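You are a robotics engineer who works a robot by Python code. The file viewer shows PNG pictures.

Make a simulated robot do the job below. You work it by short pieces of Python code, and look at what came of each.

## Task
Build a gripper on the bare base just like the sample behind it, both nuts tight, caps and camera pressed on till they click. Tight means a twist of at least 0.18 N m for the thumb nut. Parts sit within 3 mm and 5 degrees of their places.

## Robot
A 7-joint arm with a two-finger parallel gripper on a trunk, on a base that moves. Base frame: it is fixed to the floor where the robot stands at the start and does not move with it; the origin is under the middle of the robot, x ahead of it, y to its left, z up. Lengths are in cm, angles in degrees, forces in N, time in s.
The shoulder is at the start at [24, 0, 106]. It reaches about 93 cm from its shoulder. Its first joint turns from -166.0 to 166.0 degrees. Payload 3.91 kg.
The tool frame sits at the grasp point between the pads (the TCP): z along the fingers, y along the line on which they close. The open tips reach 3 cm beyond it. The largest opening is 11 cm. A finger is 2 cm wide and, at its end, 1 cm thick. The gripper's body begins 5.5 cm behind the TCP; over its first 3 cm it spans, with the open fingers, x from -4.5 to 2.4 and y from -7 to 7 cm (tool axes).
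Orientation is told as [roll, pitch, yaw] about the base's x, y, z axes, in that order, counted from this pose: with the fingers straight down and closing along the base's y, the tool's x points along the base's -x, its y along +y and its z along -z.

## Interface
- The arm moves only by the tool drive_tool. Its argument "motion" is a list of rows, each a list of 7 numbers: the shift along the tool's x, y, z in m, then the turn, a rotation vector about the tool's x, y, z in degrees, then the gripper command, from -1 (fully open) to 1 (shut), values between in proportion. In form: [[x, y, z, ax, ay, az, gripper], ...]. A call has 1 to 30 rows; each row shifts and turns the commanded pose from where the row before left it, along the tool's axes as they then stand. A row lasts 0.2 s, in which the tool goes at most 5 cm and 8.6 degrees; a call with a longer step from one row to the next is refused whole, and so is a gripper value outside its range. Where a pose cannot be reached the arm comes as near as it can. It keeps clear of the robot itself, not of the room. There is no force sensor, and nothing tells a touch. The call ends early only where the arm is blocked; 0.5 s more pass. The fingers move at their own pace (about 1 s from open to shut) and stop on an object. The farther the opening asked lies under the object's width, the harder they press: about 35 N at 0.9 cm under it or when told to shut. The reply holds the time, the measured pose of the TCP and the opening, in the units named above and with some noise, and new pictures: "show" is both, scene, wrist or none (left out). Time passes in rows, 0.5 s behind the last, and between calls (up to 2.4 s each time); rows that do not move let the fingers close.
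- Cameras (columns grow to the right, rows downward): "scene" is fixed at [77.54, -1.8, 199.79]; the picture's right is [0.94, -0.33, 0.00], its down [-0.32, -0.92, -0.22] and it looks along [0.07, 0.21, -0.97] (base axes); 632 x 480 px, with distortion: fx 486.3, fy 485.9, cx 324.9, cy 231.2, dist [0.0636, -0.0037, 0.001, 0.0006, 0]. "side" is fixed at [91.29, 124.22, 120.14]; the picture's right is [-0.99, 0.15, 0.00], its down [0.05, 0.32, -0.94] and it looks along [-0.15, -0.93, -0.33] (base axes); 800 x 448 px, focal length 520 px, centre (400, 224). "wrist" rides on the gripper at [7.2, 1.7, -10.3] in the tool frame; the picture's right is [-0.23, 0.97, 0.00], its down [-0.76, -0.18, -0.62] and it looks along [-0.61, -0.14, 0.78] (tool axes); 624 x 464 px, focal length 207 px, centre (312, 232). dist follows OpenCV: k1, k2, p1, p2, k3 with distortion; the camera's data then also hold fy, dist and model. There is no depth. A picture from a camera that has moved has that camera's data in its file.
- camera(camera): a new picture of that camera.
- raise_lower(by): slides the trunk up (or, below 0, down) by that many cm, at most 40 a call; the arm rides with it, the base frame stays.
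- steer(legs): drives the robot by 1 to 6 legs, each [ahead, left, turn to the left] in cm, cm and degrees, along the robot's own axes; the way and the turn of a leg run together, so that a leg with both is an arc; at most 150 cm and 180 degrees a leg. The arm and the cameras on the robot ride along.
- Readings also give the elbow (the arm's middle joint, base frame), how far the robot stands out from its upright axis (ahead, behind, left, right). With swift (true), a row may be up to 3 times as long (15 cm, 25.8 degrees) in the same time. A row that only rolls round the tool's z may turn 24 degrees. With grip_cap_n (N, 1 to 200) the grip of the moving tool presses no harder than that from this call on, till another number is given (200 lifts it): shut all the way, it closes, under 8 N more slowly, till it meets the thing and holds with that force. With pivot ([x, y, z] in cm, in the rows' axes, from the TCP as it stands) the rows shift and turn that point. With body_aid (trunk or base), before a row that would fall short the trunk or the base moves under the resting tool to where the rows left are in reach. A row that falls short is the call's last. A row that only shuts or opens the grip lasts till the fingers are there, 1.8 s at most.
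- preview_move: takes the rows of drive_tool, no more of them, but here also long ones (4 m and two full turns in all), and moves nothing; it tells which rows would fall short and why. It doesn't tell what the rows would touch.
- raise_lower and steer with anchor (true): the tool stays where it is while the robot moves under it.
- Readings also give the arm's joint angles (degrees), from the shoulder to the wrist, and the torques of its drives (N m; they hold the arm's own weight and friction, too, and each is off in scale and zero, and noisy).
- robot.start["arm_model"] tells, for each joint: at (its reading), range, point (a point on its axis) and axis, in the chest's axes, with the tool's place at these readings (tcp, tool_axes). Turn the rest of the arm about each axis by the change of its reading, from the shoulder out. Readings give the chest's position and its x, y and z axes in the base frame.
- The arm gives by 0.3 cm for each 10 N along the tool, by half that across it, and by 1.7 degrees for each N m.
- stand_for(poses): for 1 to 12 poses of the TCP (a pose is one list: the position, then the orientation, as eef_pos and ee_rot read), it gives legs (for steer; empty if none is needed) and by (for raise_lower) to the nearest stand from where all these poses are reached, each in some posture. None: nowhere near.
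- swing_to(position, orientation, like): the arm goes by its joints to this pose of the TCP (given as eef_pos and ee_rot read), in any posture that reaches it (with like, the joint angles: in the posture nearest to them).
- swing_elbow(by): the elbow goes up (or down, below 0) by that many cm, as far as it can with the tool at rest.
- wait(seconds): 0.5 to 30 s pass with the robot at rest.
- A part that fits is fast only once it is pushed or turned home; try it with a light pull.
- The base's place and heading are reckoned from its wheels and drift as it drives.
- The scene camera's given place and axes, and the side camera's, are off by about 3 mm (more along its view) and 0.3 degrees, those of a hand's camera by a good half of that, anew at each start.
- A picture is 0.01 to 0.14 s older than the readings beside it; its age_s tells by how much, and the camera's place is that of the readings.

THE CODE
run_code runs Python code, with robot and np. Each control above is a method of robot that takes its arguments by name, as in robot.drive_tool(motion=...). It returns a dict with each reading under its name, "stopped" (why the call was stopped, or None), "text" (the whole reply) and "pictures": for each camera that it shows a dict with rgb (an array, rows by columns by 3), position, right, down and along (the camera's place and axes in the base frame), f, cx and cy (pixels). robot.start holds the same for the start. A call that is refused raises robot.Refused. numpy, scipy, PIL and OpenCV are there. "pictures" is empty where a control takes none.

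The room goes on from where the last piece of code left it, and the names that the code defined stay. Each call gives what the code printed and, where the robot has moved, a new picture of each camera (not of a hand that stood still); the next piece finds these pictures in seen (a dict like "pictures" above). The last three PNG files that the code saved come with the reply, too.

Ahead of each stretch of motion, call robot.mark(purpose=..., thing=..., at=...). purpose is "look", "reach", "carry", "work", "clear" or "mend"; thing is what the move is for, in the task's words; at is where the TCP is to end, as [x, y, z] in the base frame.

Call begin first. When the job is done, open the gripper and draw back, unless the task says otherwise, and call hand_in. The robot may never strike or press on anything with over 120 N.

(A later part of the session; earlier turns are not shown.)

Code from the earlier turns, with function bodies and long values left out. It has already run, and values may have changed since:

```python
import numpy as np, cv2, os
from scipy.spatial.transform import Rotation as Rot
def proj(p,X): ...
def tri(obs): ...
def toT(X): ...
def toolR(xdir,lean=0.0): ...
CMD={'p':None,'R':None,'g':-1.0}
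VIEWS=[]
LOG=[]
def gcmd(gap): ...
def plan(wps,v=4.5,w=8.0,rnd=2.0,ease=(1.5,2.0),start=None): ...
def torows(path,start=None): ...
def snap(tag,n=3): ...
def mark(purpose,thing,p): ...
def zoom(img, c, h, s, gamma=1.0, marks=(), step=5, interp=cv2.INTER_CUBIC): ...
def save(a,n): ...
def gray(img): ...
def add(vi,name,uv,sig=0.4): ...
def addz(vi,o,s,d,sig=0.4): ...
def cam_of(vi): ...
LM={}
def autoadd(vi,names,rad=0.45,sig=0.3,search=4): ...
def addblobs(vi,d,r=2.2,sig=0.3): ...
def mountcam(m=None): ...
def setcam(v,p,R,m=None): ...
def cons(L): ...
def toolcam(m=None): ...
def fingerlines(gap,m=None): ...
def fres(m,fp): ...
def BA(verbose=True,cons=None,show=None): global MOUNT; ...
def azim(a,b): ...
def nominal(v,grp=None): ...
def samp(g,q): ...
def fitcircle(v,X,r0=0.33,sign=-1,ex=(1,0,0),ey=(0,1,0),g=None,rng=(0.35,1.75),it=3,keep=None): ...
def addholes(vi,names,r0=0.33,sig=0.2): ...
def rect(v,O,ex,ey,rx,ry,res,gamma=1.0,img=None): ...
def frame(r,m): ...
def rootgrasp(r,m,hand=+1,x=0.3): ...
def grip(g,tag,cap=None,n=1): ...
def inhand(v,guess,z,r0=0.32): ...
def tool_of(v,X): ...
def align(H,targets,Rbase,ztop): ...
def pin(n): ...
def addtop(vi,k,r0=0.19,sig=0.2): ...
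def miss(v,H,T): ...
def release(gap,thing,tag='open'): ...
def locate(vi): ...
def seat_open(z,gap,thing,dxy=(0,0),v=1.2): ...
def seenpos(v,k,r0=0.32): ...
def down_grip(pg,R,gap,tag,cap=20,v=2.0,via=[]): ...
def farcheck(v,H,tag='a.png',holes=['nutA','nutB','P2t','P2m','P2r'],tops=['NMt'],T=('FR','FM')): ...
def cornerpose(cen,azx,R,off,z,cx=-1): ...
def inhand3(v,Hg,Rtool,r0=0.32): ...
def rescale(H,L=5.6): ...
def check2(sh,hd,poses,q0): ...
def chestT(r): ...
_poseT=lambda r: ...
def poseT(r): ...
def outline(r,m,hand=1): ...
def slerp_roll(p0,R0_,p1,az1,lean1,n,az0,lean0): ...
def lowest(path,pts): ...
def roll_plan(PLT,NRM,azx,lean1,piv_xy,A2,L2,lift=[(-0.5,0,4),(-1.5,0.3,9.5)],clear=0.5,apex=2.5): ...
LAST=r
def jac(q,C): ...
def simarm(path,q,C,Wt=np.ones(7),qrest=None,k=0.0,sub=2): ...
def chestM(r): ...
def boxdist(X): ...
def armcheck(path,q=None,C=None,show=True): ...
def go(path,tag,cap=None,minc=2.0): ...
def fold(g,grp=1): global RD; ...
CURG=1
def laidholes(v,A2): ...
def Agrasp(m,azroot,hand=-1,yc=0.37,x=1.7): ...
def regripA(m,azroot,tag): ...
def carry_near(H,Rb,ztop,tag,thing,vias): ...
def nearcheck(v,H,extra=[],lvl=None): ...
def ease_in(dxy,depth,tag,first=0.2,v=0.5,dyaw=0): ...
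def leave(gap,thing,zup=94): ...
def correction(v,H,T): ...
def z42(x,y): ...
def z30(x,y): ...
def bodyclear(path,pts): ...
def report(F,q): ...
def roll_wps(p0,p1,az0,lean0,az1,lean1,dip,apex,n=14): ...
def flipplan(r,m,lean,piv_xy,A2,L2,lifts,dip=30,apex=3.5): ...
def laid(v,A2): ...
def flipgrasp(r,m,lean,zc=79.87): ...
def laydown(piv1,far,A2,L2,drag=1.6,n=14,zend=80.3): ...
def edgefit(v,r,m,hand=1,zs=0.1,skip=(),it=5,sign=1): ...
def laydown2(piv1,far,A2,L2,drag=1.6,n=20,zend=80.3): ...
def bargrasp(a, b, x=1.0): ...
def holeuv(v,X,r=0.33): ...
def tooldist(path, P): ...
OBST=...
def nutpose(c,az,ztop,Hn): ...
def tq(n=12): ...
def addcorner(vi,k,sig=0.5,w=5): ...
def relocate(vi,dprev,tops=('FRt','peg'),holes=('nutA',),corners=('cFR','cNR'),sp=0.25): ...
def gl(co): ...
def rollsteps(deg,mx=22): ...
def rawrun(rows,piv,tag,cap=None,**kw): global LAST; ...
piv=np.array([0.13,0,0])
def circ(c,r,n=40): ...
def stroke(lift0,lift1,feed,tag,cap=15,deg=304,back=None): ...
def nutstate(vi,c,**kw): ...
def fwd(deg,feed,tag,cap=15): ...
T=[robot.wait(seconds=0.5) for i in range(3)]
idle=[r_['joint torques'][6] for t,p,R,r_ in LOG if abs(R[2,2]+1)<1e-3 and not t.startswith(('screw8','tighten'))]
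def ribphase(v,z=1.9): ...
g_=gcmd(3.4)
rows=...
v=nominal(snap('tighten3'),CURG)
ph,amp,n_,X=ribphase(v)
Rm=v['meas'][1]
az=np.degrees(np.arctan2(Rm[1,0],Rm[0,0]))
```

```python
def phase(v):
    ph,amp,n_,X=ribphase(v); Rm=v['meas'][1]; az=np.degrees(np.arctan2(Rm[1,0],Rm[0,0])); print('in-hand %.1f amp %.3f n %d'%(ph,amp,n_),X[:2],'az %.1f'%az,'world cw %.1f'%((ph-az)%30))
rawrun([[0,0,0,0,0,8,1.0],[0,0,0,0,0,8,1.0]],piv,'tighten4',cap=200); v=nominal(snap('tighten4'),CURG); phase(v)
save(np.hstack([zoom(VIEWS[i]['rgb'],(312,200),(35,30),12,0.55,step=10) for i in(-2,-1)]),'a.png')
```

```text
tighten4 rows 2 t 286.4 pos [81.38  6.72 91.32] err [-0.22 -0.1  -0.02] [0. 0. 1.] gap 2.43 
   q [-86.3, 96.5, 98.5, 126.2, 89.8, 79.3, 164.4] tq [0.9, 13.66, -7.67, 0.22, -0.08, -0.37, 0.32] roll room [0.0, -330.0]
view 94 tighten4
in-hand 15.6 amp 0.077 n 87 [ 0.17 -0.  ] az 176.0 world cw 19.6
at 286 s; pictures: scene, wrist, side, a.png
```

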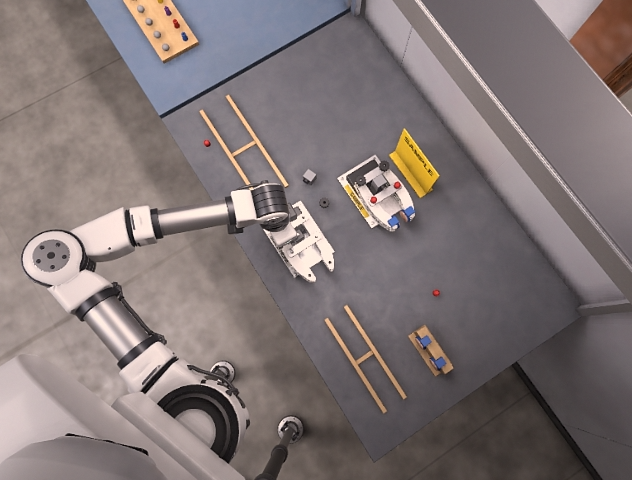

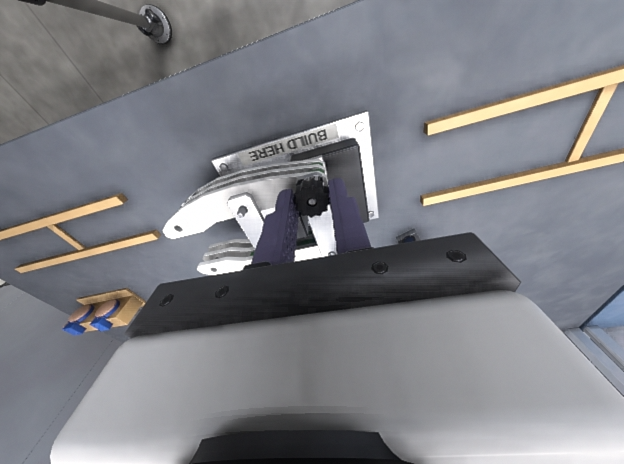

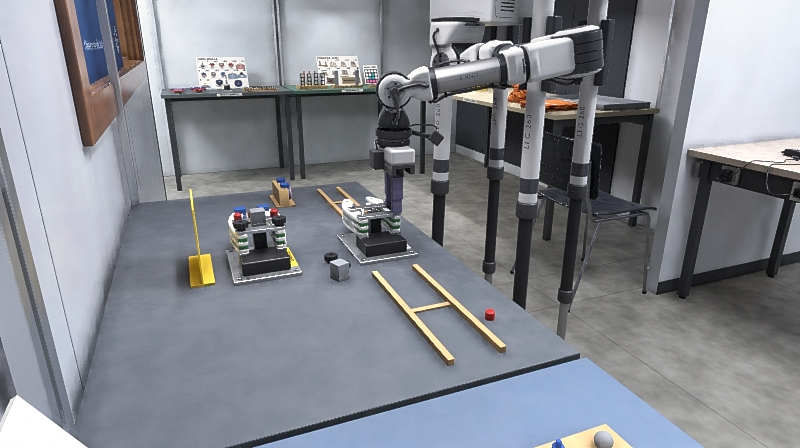

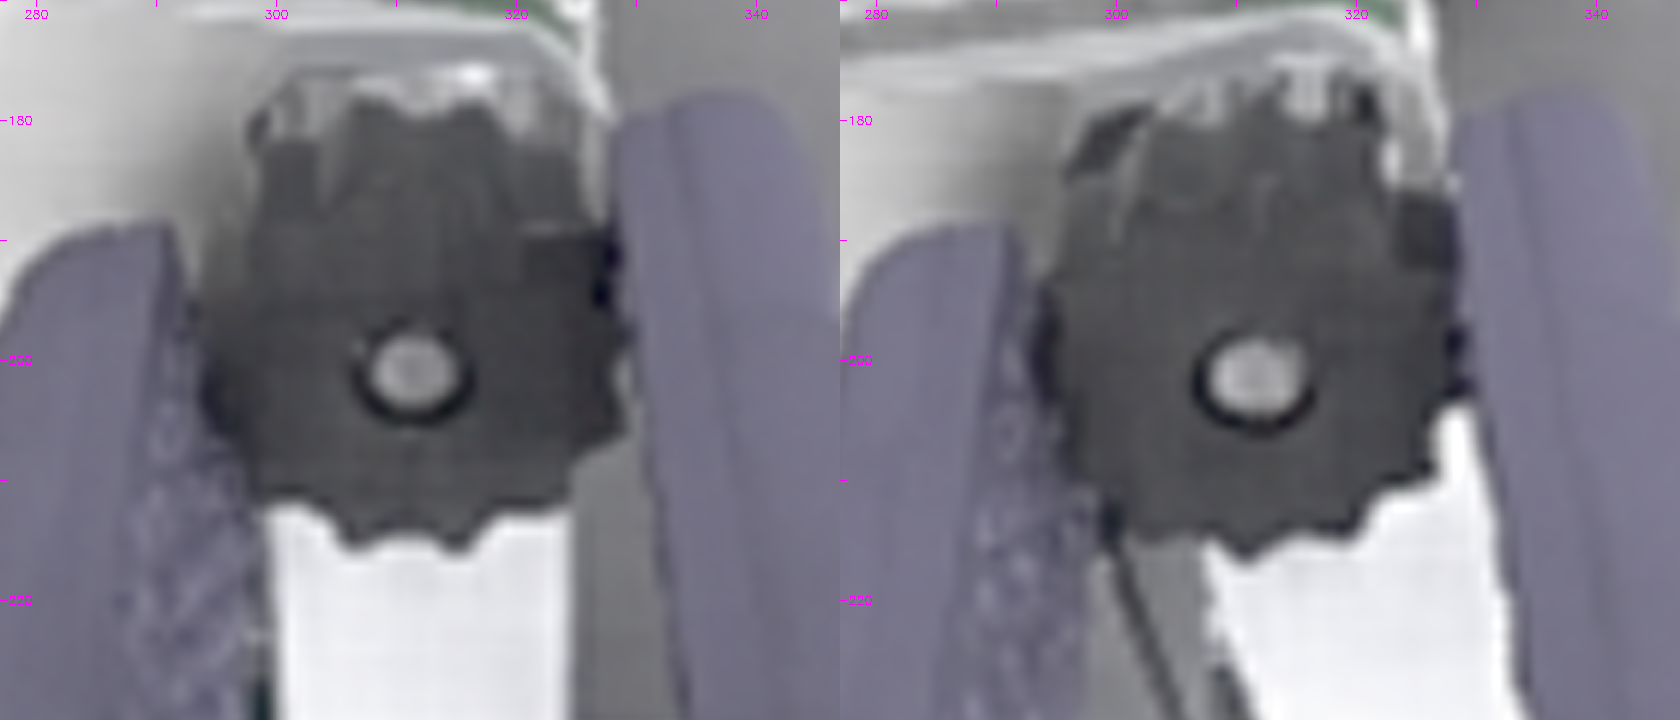

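```python
def runs(path,tag,cap=None):
    """like go(), for rows that roll faster while they shift (swift rows)"""
    global LAST
    c_,m_,q_=armcheck(path); assert c_>2 and m_>1
    assert len(path)<=30
    kw={} if cap is None else dict(grip_cap_n=cap)
    r=robot.drive_tool(motion=torows(path),swift=True,**kw)
    CMD['p'],CMD['R'],CMD['g']=path[-1][0].copy(),path[-1][1].copy(),path[-1][2]
    LAST=r; pm,Rm=poseT(r); er=np.degrees(Rot.from_matrix(Rm@CMD['R'].T).as_rotvec())
    LOG.append((tag,CMD['p'].copy(),CMD['R'].copy(),{k:v for k,v in r.items() if k!='pictures'}))
    print(tag,'rows',len(path),'t',r['time'],'pos',pm,'err',pm-CMD['p'],er,'gap',r['finger_gap'],'\n   q',r['joint angles'],'tq',r['joint torques'],'elbow',toT(r['elbow']))
    if r['stopped'] or np.linalg.norm(pm-CMD['p'])>1.0: print('STOPPED',r['text']); raise RuntimeError('stopped')
    return r
pg=LM['nutA'].copy(); pg[2]=83.6; pg[:2]+=[0.1,0.05]; Rg=toolR(45)
w0=leave(4.0,'thumb nut',94.0); c=CMD['p'].copy()
mark('reach','thumb nut',pg)
path=plan([w0,(c+[2.5,0.3,4.3],toolR(235),None),(np.array([89,7.6,96]),toolR(305),None),(pg+[-1.2,0,11],toolR(370),None),(pg+[0,0,6.5],toolR(400),None),(pg+[0,0,2.3],Rg,None)],rnd=1.5,w=19,v=3,ease=(2,2.5))
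OBST2=np.vstack([OBST,circ([81.13,6.69,89.3],1.3,12),circ([104.3,6.2,89.5],1.3,12),circ([95,16,83],2.2,12)])
print(len(path),tooldist(path+[(pg,Rg,gcmd(4.0))],OBST2))
runs(path,'nutAhover',cap=20); v=nominal(snap('nutAhover'),CURG)
print(fitcircle(v,LM['nutA'],0.34,it=6))
save(zoom(v['rgb'],(310,190),(150,110),4,0.7,step=10,marks=[proj(v,LM[k]) for k in('nutA','cFR','cFF','FRt')]),'a.png')
```

```text
open rows 1 t 287.1 pos [81.39  6.68 91.32] err [-0.21 -0.13 -0.02] [ 0.09 -0.11  0.5 ] gap 4.05 
   q [-86.3, 96.5, 98.5, 126.2, 89.8, 79.3, 164.8] tq [-0.51, 13.37, -8.0, -1.26, 0.1, 0.04, -0.05] elbow [ 46.92  14.99 118.52] chestz 114.96
17 [0.5 1.9 2.4 2.8 3.3 3.4 3.6 4.2 3.8 3.4 3.7 4.9 5.6 4.5 3.2 2.5 2.3 1.2]
arm: clear upper/fore/wrist [26.16  9.44  3.37] elbow z 118.8..124.1 end 120.4 
     limit margins [78. 18. 35. 21. 75. 34.  6.] end q [-61. 101. 112. 100.  83.  66. -61.]
nutAhover rows 17 t 291.2 pos [95.13  8.5  85.91] err [-0.13 -0.11  0.01] [-0.14 -0.    0.2 ] gap 4.05 
   q [-61.1, 101.1, 112.4, 101.0, 82.4, 66.1, -61.5] tq [-0.79, 17.55, -8.24, -2.19, 0.16, 0.0, -0.02] elbow [ 61.93  14.28 120.69]
view 95 nutAhover
(array([95.3 ,  8.66, 81.38]), np.float64(0.3375383780516185), 0.00610136863520545)
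at 291 s; pictures: scene, wrist, side, a.png
```

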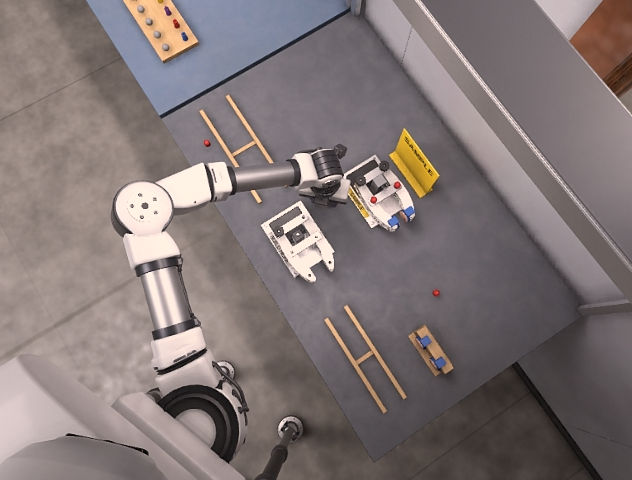

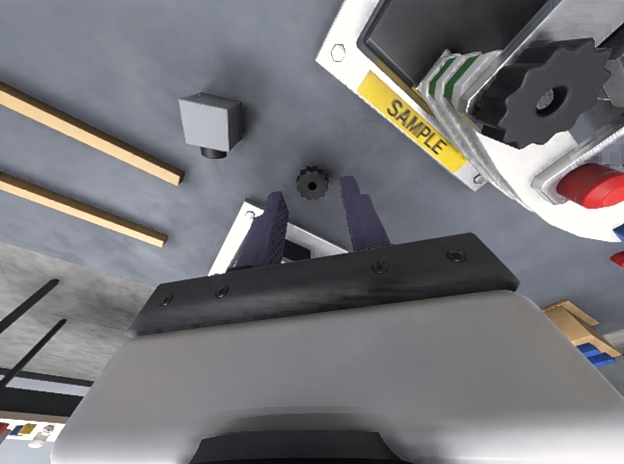

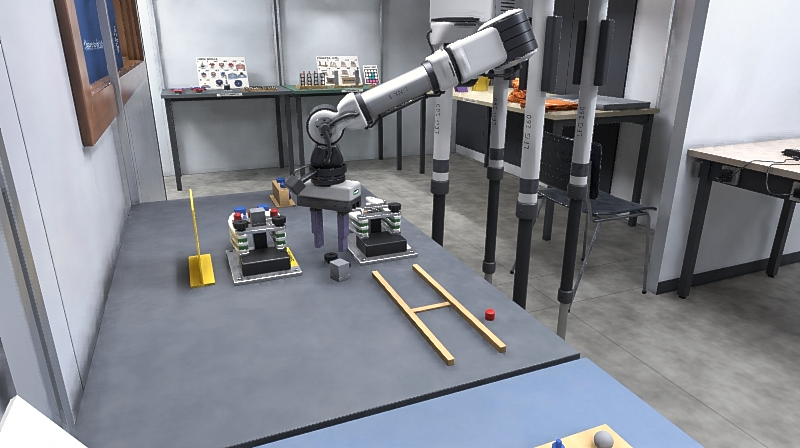

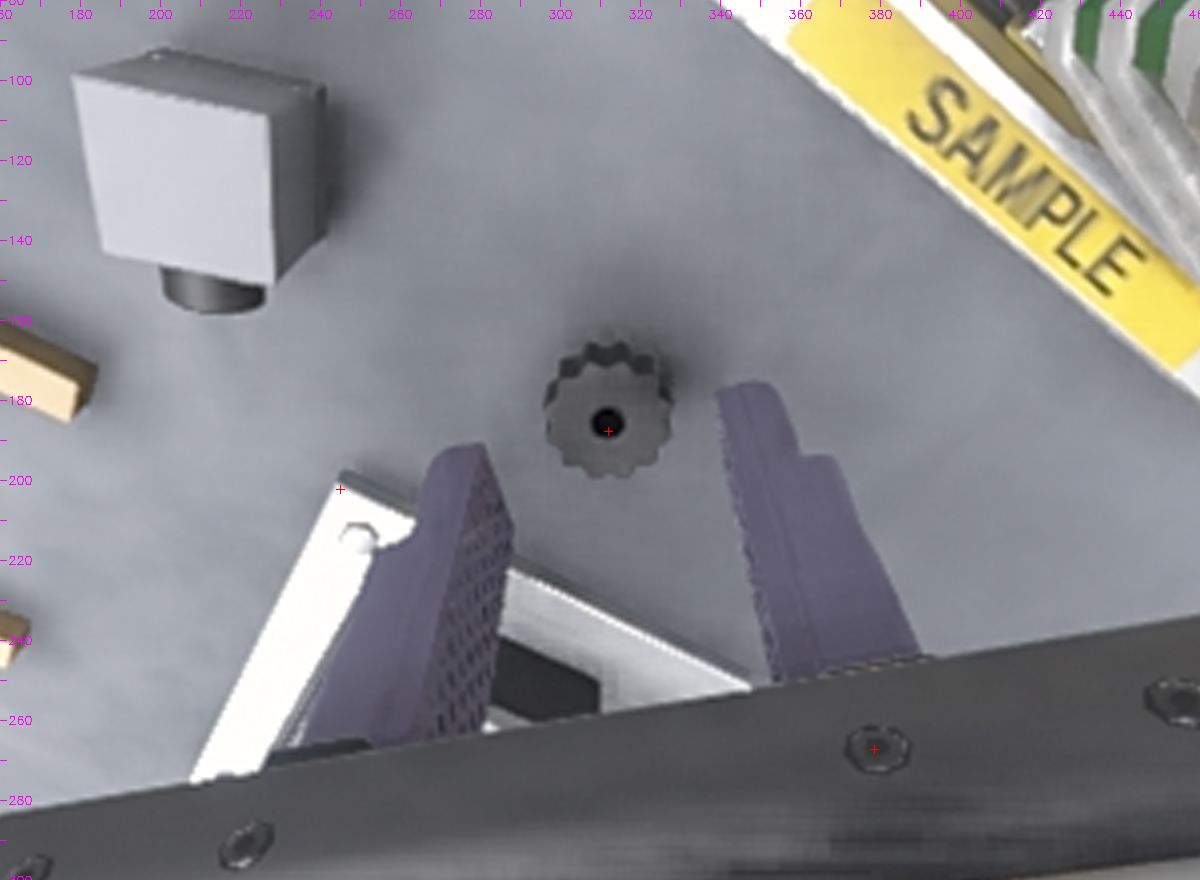

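```python
vi=len(VIEWS)-1
relocate(vi,np.array([-0.13,-0.11,0,0,0,0]),tops=(),holes=('nutA',),corners=('cFR',),sp=0.15)
dd=v['d'][:3]; pg=np.array([95.16,8.55,83.3])-dd; print(pg)
v=down_grip(pg,Rg,3.6,'nutAgrip',cap=20)
relocate(len(VIEWS)-1,VIEWS[vi]['d'],tops=(),holes=('nutA',),corners=('cFR',),sp=0.15)
zt=v['pose'][0][2]-81.38; Hn=inhand(v,[(0,0)],zt,0.34)
save(zoom(v['rgb'],(312,205),(60,50),8,0.6,step=10,marks=[proj(toolcam(),h) for h in Hn]),'a.png')
```

```text
95 nutA [ 0. -0.  0.] r 0.336 e 0.006 True
95 cFR [-0.38  0.18]
locate 95 [-0.16 -0.12 -0.06 -0.03 -0.01  0.01] res {'nutA': [-0.0, 0.0], 'cFR': [0.4, -0.2]}
[95.32  8.67 83.36]
nutAgrip rows 5 t 293.3 pos [95.15  8.51 83.28] err [-0.17 -0.16 -0.08] [-0.14 -0.    0.3 ] gap 2.5 
   q [-60.1, 99.0, 114.6, 99.6, 84.4, 64.5, -61.8] tq [0.1, 17.94, -7.99, -1.91, 0.07, -0.02, 0.0] elbow [ 63.17  14.45 119.17] chestz 114.94
view 96 nutAgrip
96 nutA [ 0. -0.  0.] r 0.342 e 0.007 True
96 cFR [-0.36  0.08]
locate 96 [-0.13 -0.11 -0.08 -0.02 -0.01  0.06] res {'nutA': [-0.0, 0.0], 'cFR': [0.4, -0.1]}
  hole [-0.02 -0.02  1.9 ] r 0.341 e 0.007
at 293 s; pictures: scene, wrist, side, a.png
```

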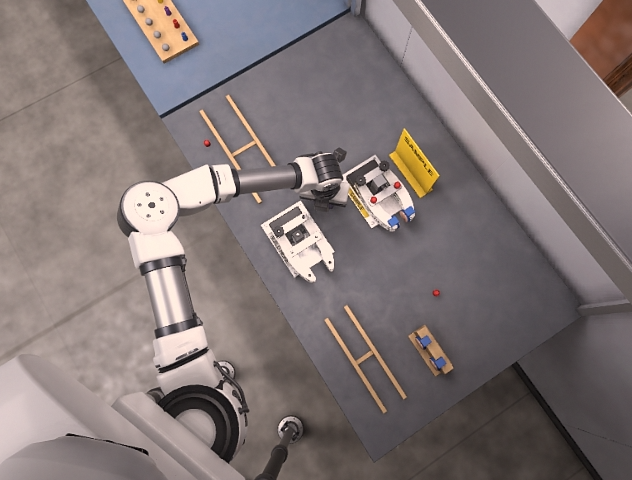

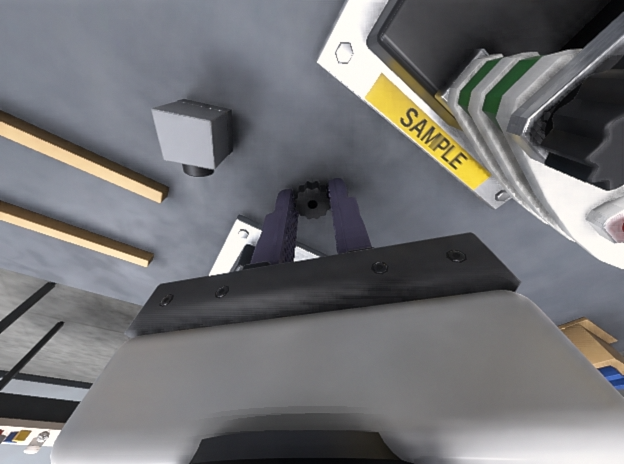

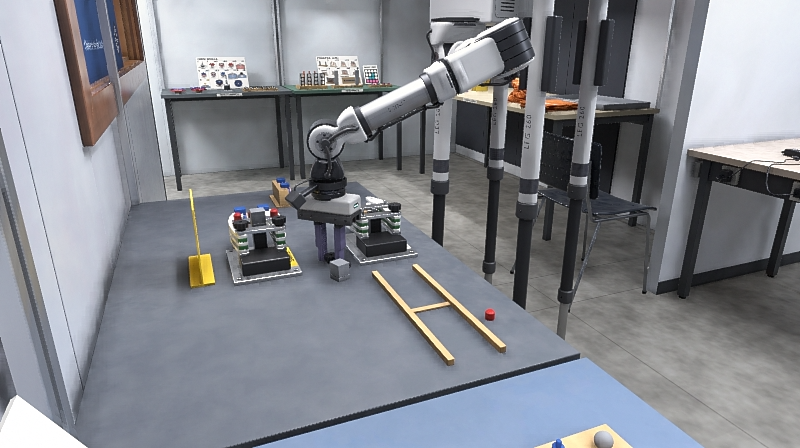

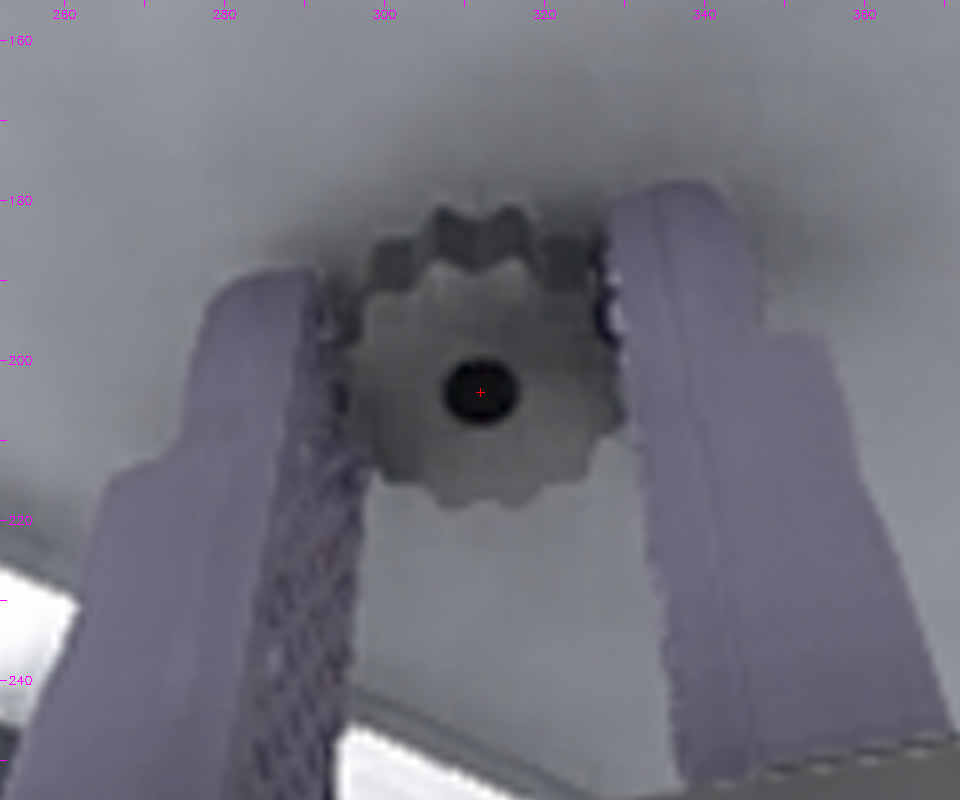

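```python
Hn=np.array([[0.0,-0.01,1.87]]); c=CMD['p'].copy()
def nutcarry(az):
    p,R=nutpose(pin('FR')+[0.2,0.1,0],az,91.6,Hn)
    return p,R,plan([(c+[0,0,5],toolR(47),None),(c+[-1,-0.3,11.2],toolR(85),None),(p+[1.2,0.3,1.2],toolR(az-8),None),(p,R,None)],rnd=2.5,w=15,v=3.5,ease=(1.5,2.5))
p,R,path=nutcarry(140); q=armcheck(path)[2]; az=140+(q[6]+162); print(az)
p,R,path=nutcarry(az); print(len(path),tooldist(path,OBST2))
mark('carry','thumb nut',p-[0,0,2.3])
runs(path,'nutAover'); v=nominal(snap('nutAover'),CURG)
print(inhand(v,[(0,0)],1.87,0.35))
save(zoom(v['rgb'],(290,160),(150,120),4,1.0,step=10,marks=[proj(v,LM[k]) for k in ('FRt','FMt','NRt','NMt','peg','FTip','NTip','cFR','cFF','cNR','cNF')]),'a.png')
```

```text
arm: clear upper/fore/wrist [25.44  8.05  2.1 ] elbow z 119.7..131.1 end 131.1 
     limit margins [94.  5. 33. 31. 80. 46. 16.] end q [ -70.  119.  112.  116.   71.   60. -156.]
146.31926360787517
10 [1.2 4.  4.  4.7 5.2 4.2 3.1 2.4 1.7 1.3]
arm: clear upper/fore/wrist [25.47  8.1   2.15] elbow z 119.7..131.4 end 131.4 
     limit margins [94.  5. 33. 31. 80. 46. 10.] end q [ -70.  119.  112.  116.   70.   59. -162.]
nutAover rows 10 t 295.8 pos [88.06  6.7  93.42] err [-0.08 -0.05 -0.05] [-0.42 -0.08 -0.02] gap 2.5 
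   q [-73.4, 111.0, 105.2, 116.7, 76.5, 67.5, -164.3] tq [0.04, 14.37, -7.6, -3.62, 0.03, 0.08, 0.0] elbow [ 54.8   13.36 127.04]
view 97 nutAover
  hole [-0.09 -0.02  1.87] r 0.279 e 0.047
[[-0.09 -0.02  1.87]]
at 296 s; pictures: scene, wrist, side, a.png
```

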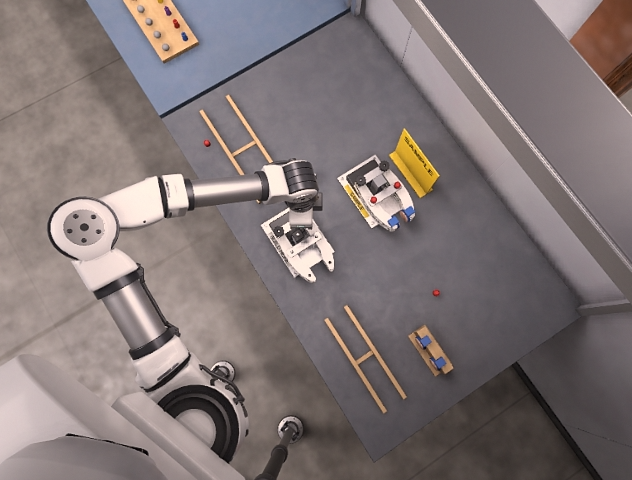

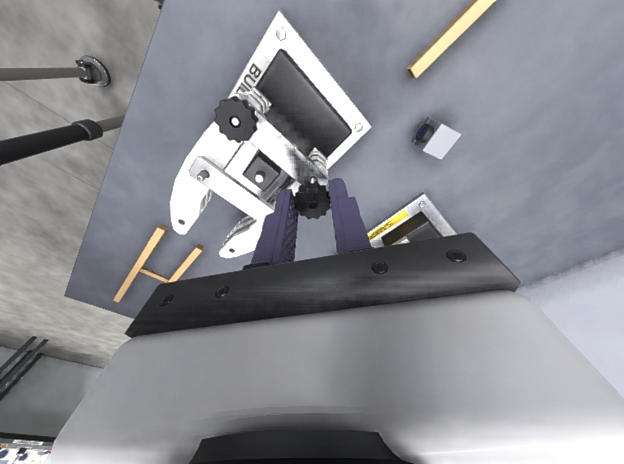

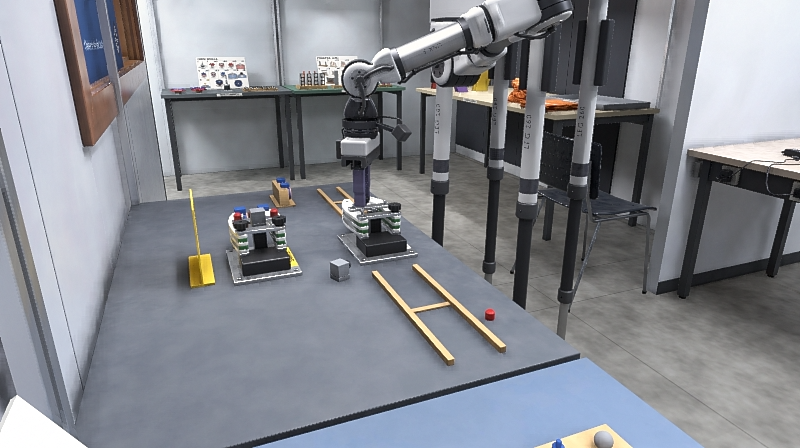

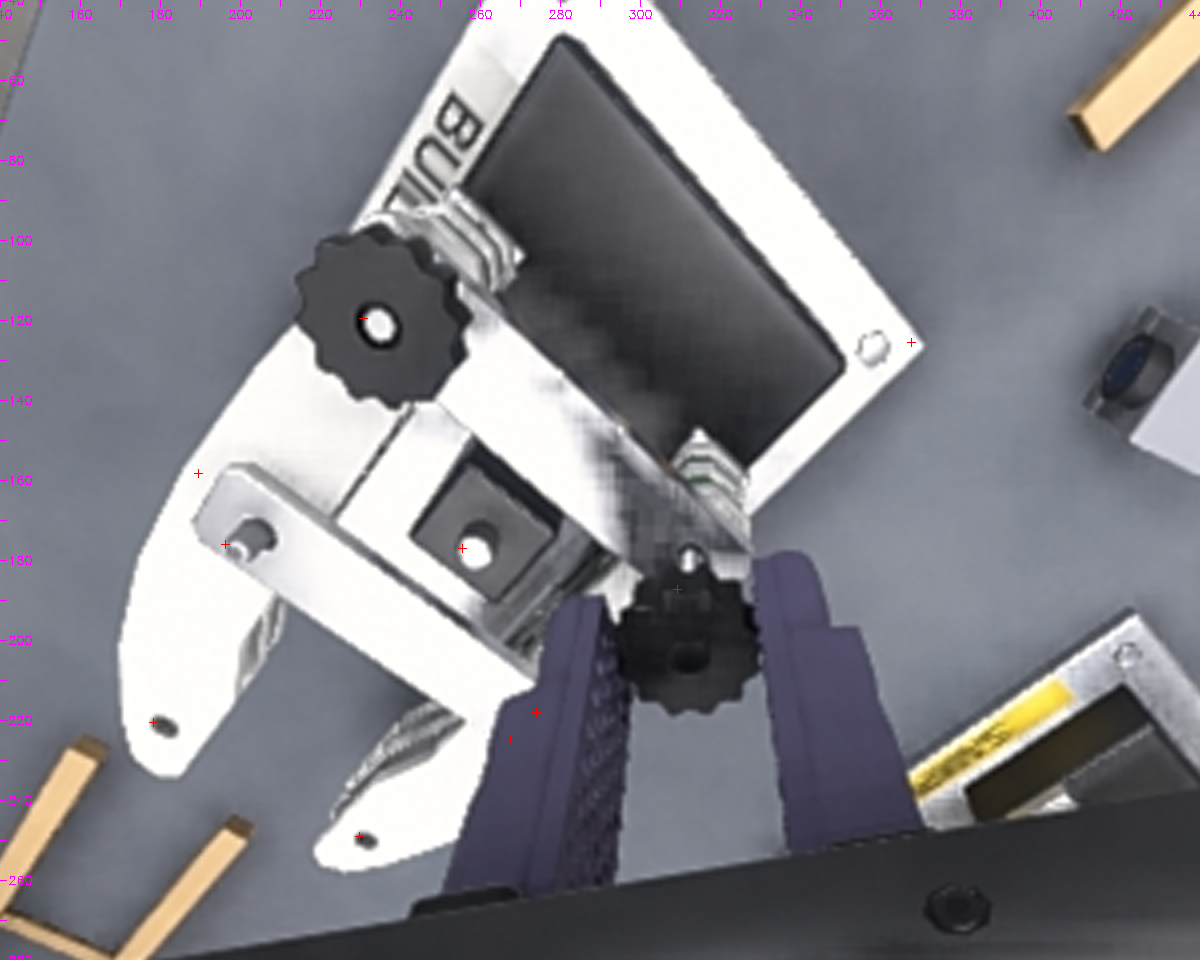

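```python
vi=len(VIEWS)-1; v['sp']=0.25
addz(vi,(140,40),4,dict(NRt=(379,326),NMt=(238,551,0.6),peg=(475,551),cFR=(925,346,0.6)))
locate(vi)
relocate(vi,v['d'],tops=('NRt','peg'),holes=(),corners=('cFR','cNR'))
e=miss(v,Hn,[pin('FR')])
for k in('FTip','NTip'):
    ob=[(VIEWS[i],holeuv(VIEWS[i],LM[k])) for i in ((64,69,74,82,85,87,97) if k=='FTip' else (69,74,82,85,87,97))]
    print(k,tri(ob))
save(zoom(v['rgb'],(312,190),(30,30),12,0.7,step=5,marks=[proj(v,circ(LM['FRt']*[1,1,0]+[0,0,87.75],0.36)),proj(v,LM['FRt']),proj(toolcam(),circ(Hn[0],0.35))]),'a.png')
```

```text
locate 97 [-0.23 -0.13 -0.1  -0.07  0.02 -0.11] res {'NRt': [0.1, -0.3], 'NMt': [0.0, -0.3], 'peg': [-0.0, 0.6], 'cFR': [-0.6, -0.1]}
97 NRt [-0.   -0.01  0.  ] r 0.222 e 0.005 True
97 peg [-0.01  0.01  0.  ] r 0.321 e 0.016 True
97 cFR [ 0.18 -0.27]
97 cNR [0.62 0.04]
locate 97 [-0.23 -0.14 -0.13 -0.1   0.05  0.01] res {'NMt': [-0.1, -0.4], 'NRt': [0.1, -0.1], 'peg': [0.1, 0.2], 'cFR': [-0.2, 0.3], 'cNR': [-0.6, -0.0]}
holes [[87.9   6.6  91.47]] 
pin-hole [0.04 0.04] yaw err 0.00
FTip (array([87.23, -5.83, 87.03]), [array([-0.2,  0.7]), array([0.3, 0.8]), array([ 0.6, -0.8]), array([0.2, 0. ]), array([ 0.6, -0.1]), array([ 0.3, -0.1]), array([ 0.2, -0. ])])
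NTip (array([81.56, -5.77, 87.03]), [array([-0.5,  0.3]), array([ 0.7, -0.6]), array([-0. , -0.1]), array([ 0. , -0.1]), array([-0.,  0.]), array([-0.1,  0. ])])
at 296 s; pictures: a.png
```

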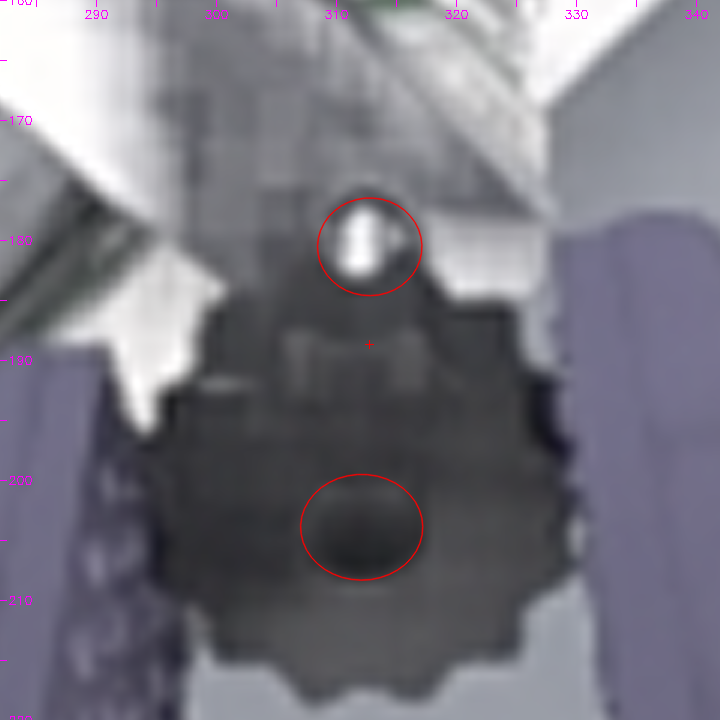

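```python
LM['FTip']=np.array([87.23,-5.83,87.03]); LM['NTip']=np.array([81.56,-5.77,87.03])
v=ease_in(np.array([0.04,0.04]),1.92,'nutAin',first=0.15,v=0.42)
relocate(len(VIEWS)-1,VIEWS[97]['d'],tops=('NRt','peg'),holes=(),corners=('cFR','cNR'))
e=miss(v,Hn,[pin('FR')])
save(zoom(v['rgb'],(312,200),(35,30),12,0.6,step=5,marks=[proj(toolcam(),circ(Hn[0],0.35))]),'a.png')
```

```text
nutAin rows 7 t 297.5 pos [88.08  6.59 91.7 ] err [-0.1  -0.2   0.15] [-0.42 -0.08 -0.02] gap 2.5 
   q [-72.5, 109.7, 107.4, 116.4, 78.5, 66.1, -165.0] tq [-1.47, 14.53, -4.94, -2.51, 0.25, 0.33, -0.03] elbow [ 55.29  13.92 126.12] chestz 114.96
view 98 nutAin
98 NRt [ 0.   -0.02  0.  ] r 0.220 e 0.008 True
98 peg [-0.01  0.01  0.  ] r 0.326 e 0.023 True
98 cFR [ 0.2  -0.31]
98 cNR [0.53 0.01]
locate 98 [-0.22 -0.15  0.01 -0.13  0.04  0.04] res {'NRt': [0.1, -0.2], 'peg': [0.1, 0.2], 'cFR': [-0.2, 0.3], 'cNR': [-0.5, -0.0]}
holes [[87.96  6.63 89.69]] 
pin-hole [-0.02  0.01] yaw err 0.00
at 298 s; pictures: scene, wrist, side, a.png
```

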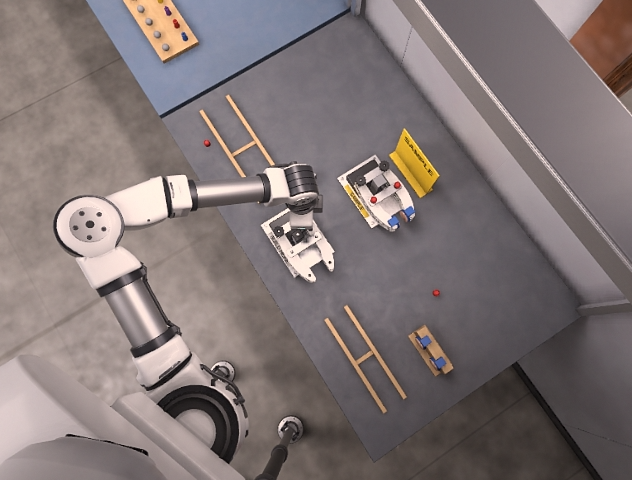

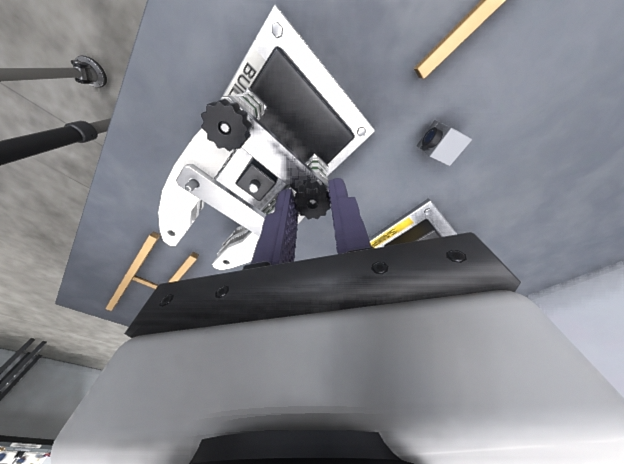

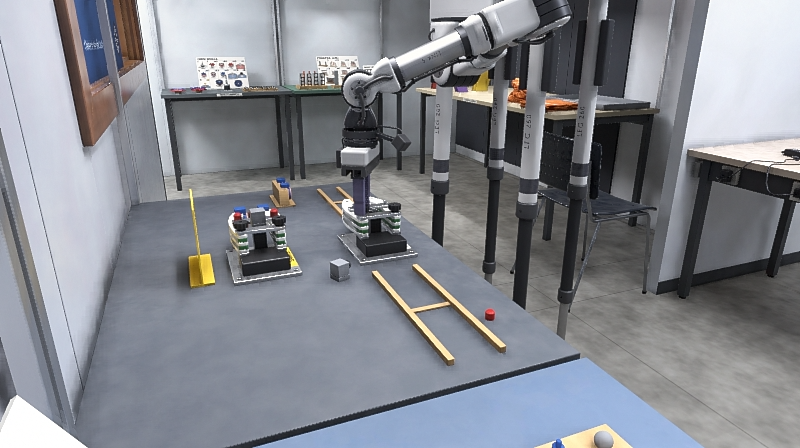

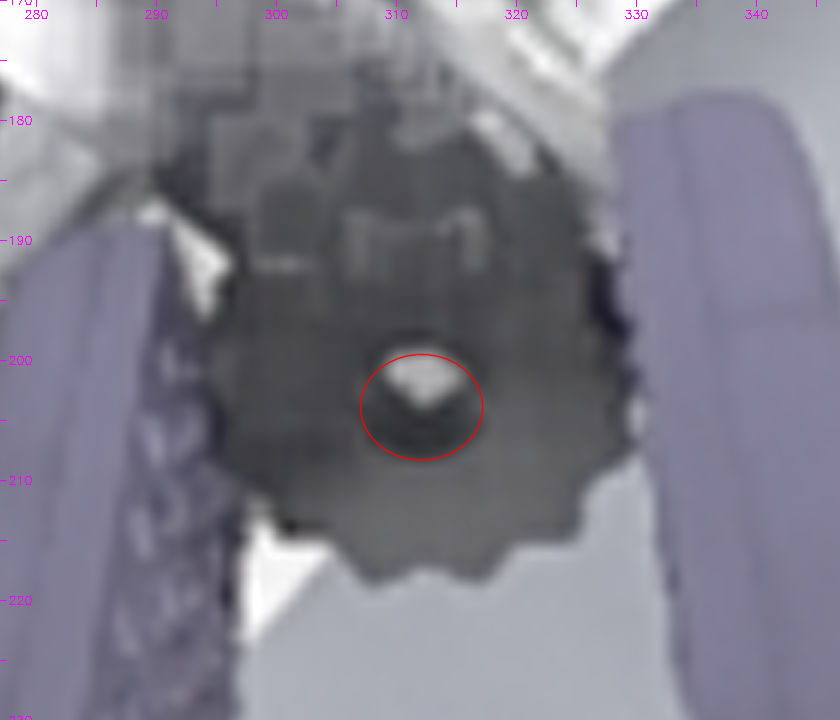

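```python
piv=np.zeros(3); ST=[11]+[25.5]*12+[11]
def fw(feed,deg=328): 
    s=ST if deg==328 else [10]+[(deg-20)/int(np.ceil((deg-20)/25.5))]*int(np.ceil((deg-20)/25.5))+[10]
    return [[0,0,feed/100*x/deg,0,0,x,1.0] for x in s]
def bk(lift): g=gcmd(3.5); return [[0,0,0,0,0,0,g]]+[[0,0,-lift/100*x/328,0,0,-x,g] for x in ST]+[[0,0,0,0,0,0,1.0]]
mark('work','thumb nut',CMD['p']-[0,0,0.4])
rawrun(fw(0.08),piv,'screwA1',cap=20,swift=True); v=nominal(snap('screwA1'),CURG); phase(v)
rawrun(bk(0.18)+fw(0.12),piv,'screwA2',cap=20,swift=True); v=nominal(snap('screwA2'),CURG); phase(v)
save(np.hstack([zoom(VIEWS[i]['rgb'],(312,200),(30,30),10,0.55,step=10) for i in(-3,-2,-1)]),'a.png')
```

```text
screwA1 rows 14 t 300.7 pos [88.17  6.68 91.61] err [-0.01 -0.11  0.14] [0.01 0.2  0.38] gap 2.5 
   q [-75.1, 98.1, 99.4, 116.3, 86.6, 78.2, 160.8] tq [0.05, 13.65, -6.51, -1.07, 0.12, -0.04, 0.06] roll room [10.0, -340.0]
view 99 screwA1
in-hand 18.8 amp 0.056 n 91 [ 0.14 -0.17] az 178.7 world cw 20.1
screwA2 rows 30 t 308.1 pos [88.    6.67 91.42] err [-0.18 -0.12 -0.11] [-0.09  0.2   0.28] gap 2.5 
   q [-75.2, 97.9, 99.6, 116.4, 86.8, 78.1, 160.9] tq [0.27, 14.54, -7.35, -1.5, 0.13, -0.04, 0.0] roll room [10.0, -340.0]
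view 100 screwA2
in-hand 20.6 amp 0.062 n 91 [ 0.04 -0.09] az 178.6 world cw 22.0
at 308 s; pictures: scene, wrist, side, a.png
```

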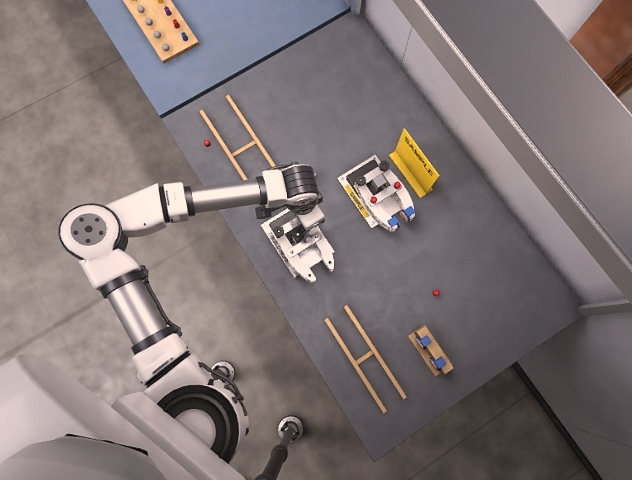

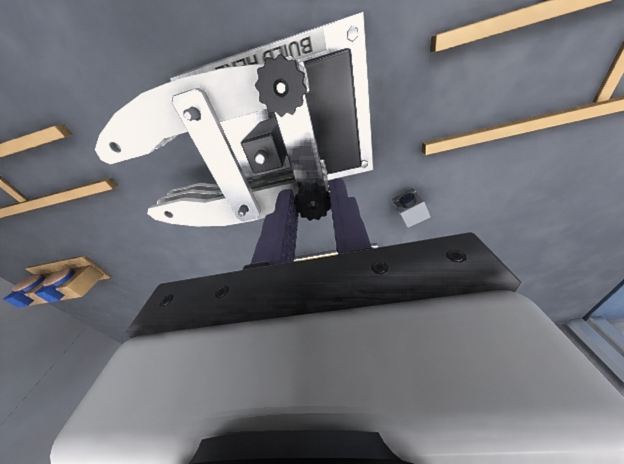

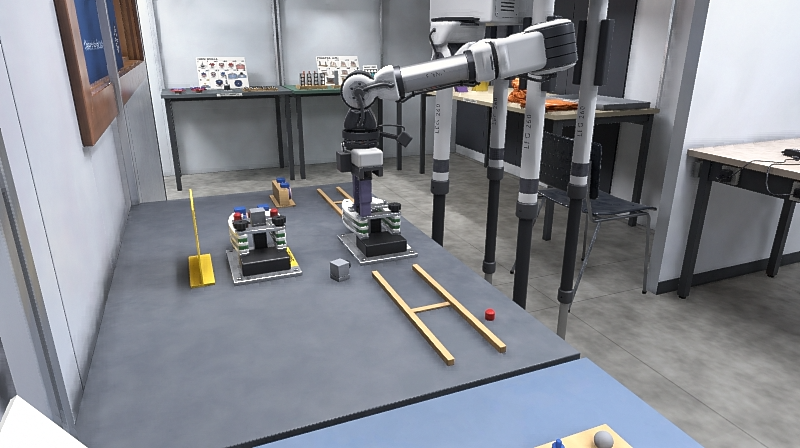

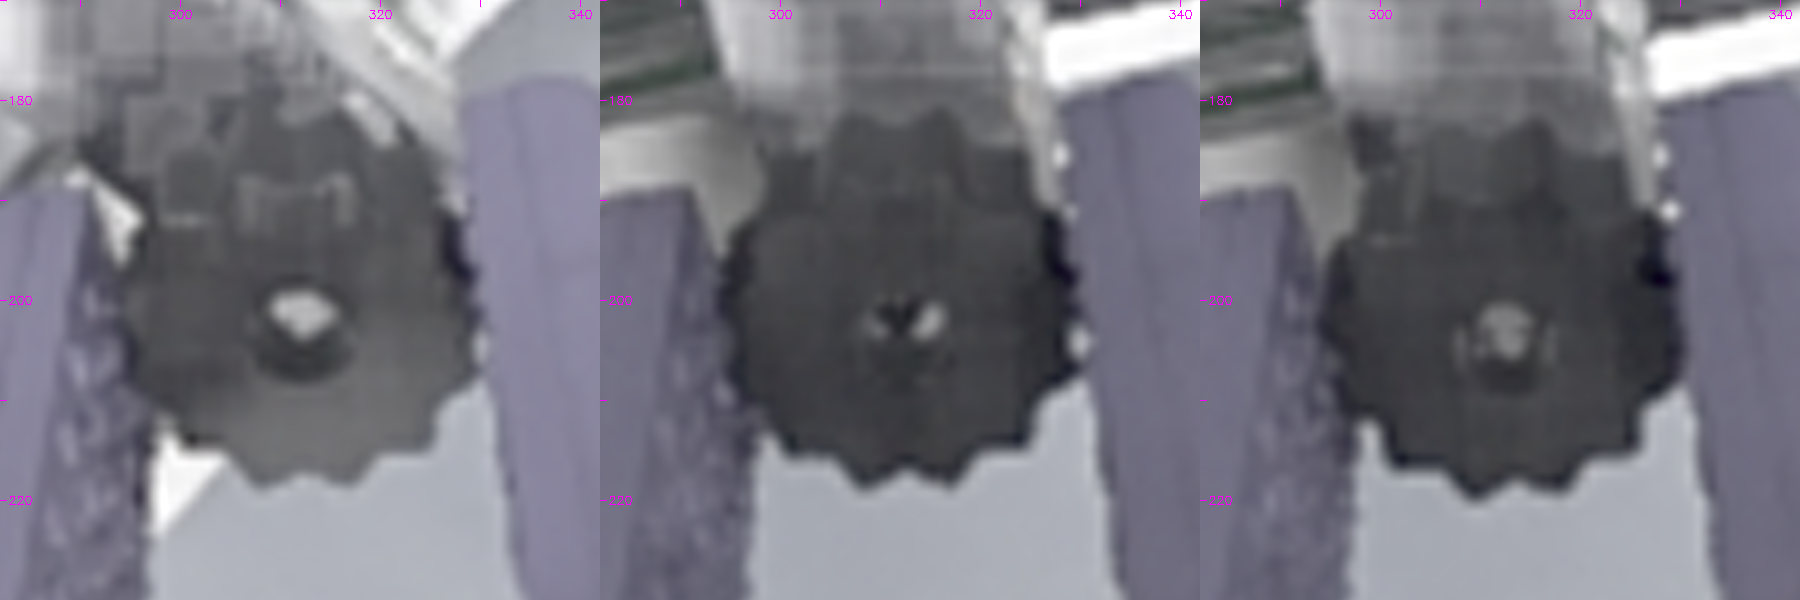

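```python
def cyc(feed,deg=312):
    g=gcmd(3.5); rows=[[0,0,0,0,0,0,g]]+[[0,0,0,0,0,-x,g] for x in [12]+[24]*12+[12]]+[[0,0,0,0,0,0,1.0]]
    n=int(np.ceil((deg-24)/24)); return rows+[[0,0,feed/100,0,0,8,1.0]]+[[0,0,0,0,0,(deg-24)/n,1.0]]*n+[[0,0,0,0,0,16,1.0]]
for k in (3,4):
    rawrun(cyc(0.09),piv,'screwA%d'%k,cap=20 if k==3 else 200); v=nominal(snap('screwA%d'%k),CURG); phase(v)
    if LAST['joint torques'][6]>0.12: break
save(np.hstack([zoom(VIEWS[i]['rgb'],(312,200),(30,30),10,0.55,step=10) for i in(-3,-2,-1)]),'a.png')
```

```text
screwA3 rows 30 t 316.6 pos [87.98  6.66 91.18] err [-0.2  -0.13 -0.26] [-0.2   0.01  0.08] gap 2.5 
   q [-75.4, 97.1, 99.7, 116.4, 87.5, 78.2, 161.2] tq [-0.17, 15.46, -8.85, -2.43, 0.63, -0.26, 0.03] roll room [10.0, -340.0]
view 101 screwA3
in-hand 3.4 amp 0.070 n 91 [-0.09 -0.09] az 178.4 world cw 5.0
screwA4 rows 30 t 324.3 pos [88.03  6.63 91.28] err [-0.15 -0.17 -0.07] [-0.29  0.31  0.38] gap 2.46 
   q [-75.2, 98.0, 99.8, 116.4, 86.7, 77.8, 160.9] tq [-0.31, 14.75, -7.91, -1.44, 0.06, -0.11, -0.15] roll room [10.0, -340.0]
view 102 screwA4
in-hand 18.7 amp 0.073 n 91 [-0.06 -0.02] az 178.7 world cw 20.0
at 324 s; pictures: scene, wrist, side, a.png
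```

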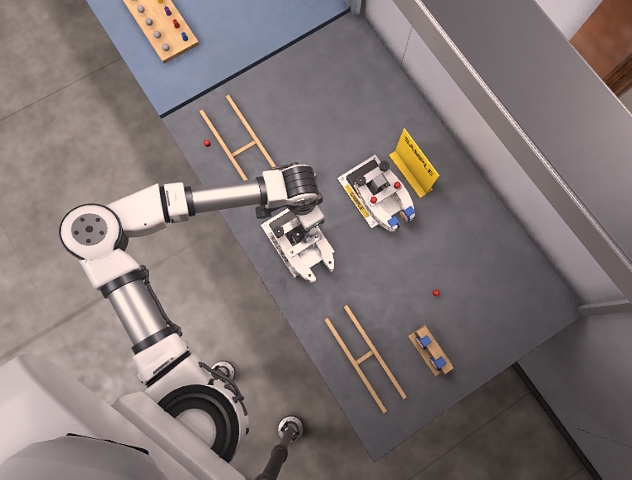

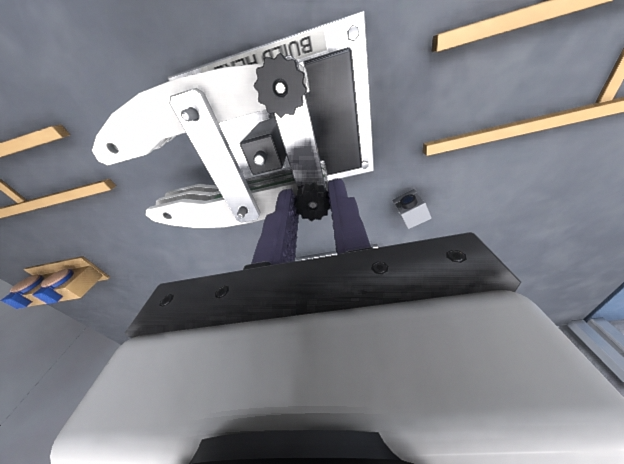

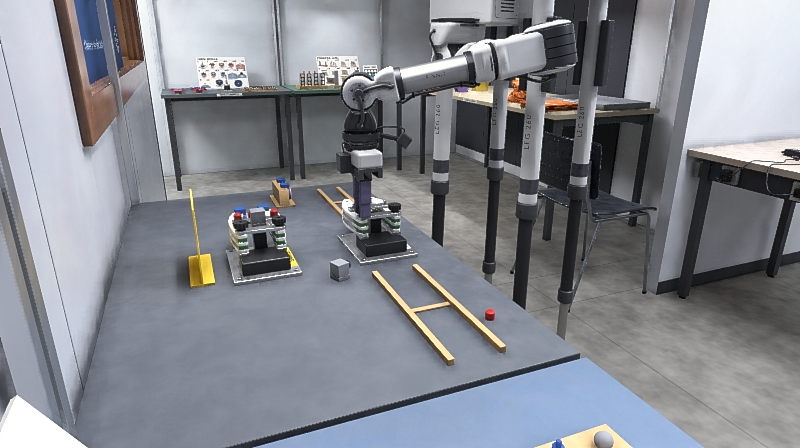

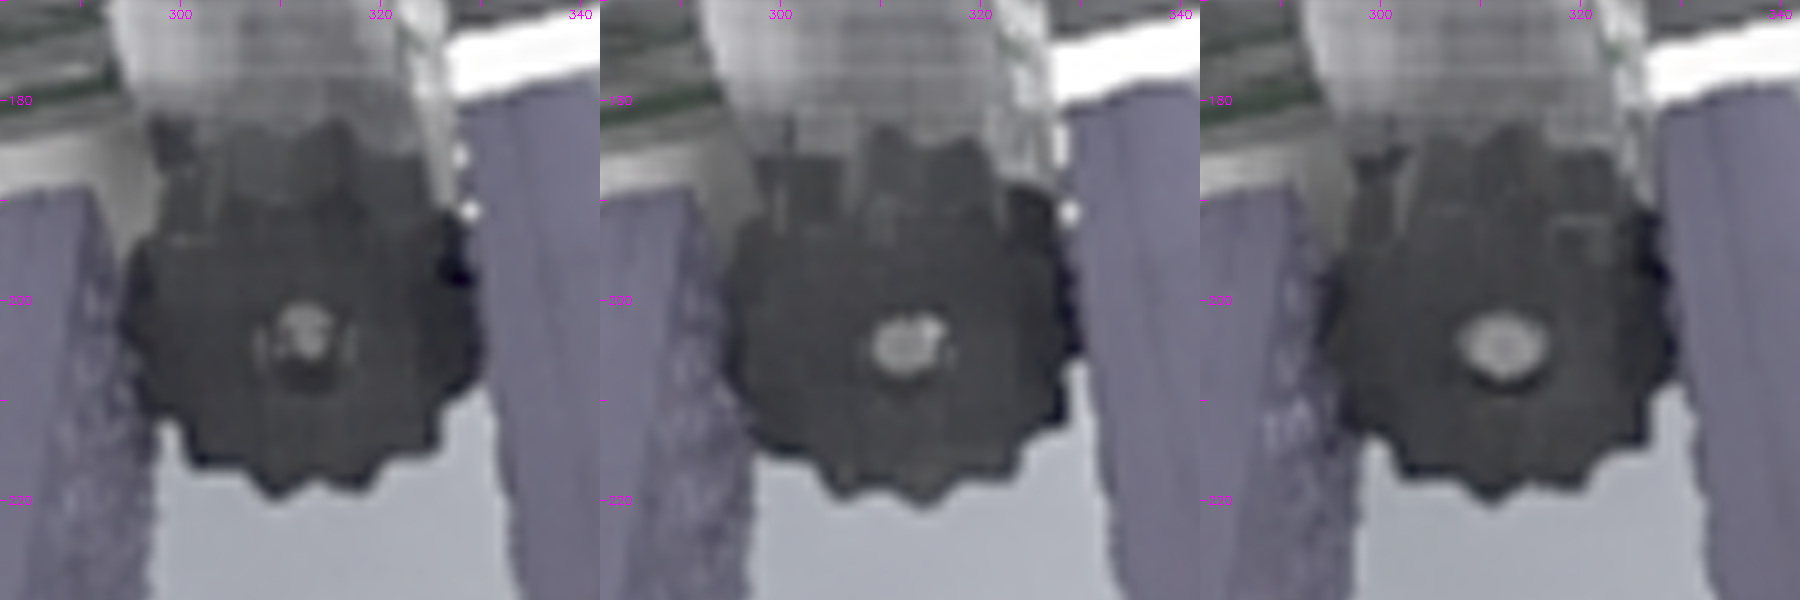

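```python
rawrun(cyc(0.05,264),piv,'screwA5',cap=200); v=nominal(snap('screwA5'),CURG); phase(v)
save(np.hstack([zoom(VIEWS[i]['rgb'],(312,200),(30,30),10,0.55,step=10) for i in(-2,-1)]),'a.png')
```

```text
screwA5 rows 28 t 331.7 pos [88.06  6.65 91.26] err [-0.12 -0.14 -0.04] [-0.29  0.13  0.58] gap 2.46 
   q [-75.1, 98.7, 100.2, 116.4, 86.3, 77.0, 112.6] tq [-0.55, 14.7, -8.31, -1.64, 0.1, -0.13, 0.19] roll room [50.0, -290.0]
view 103 screwA5
in-hand 16.4 amp 0.080 n 91 [-0.07 -0.04] az -133.1 world cw 29.5
at 332 s; pictures: scene, wrist, side, a.png
```

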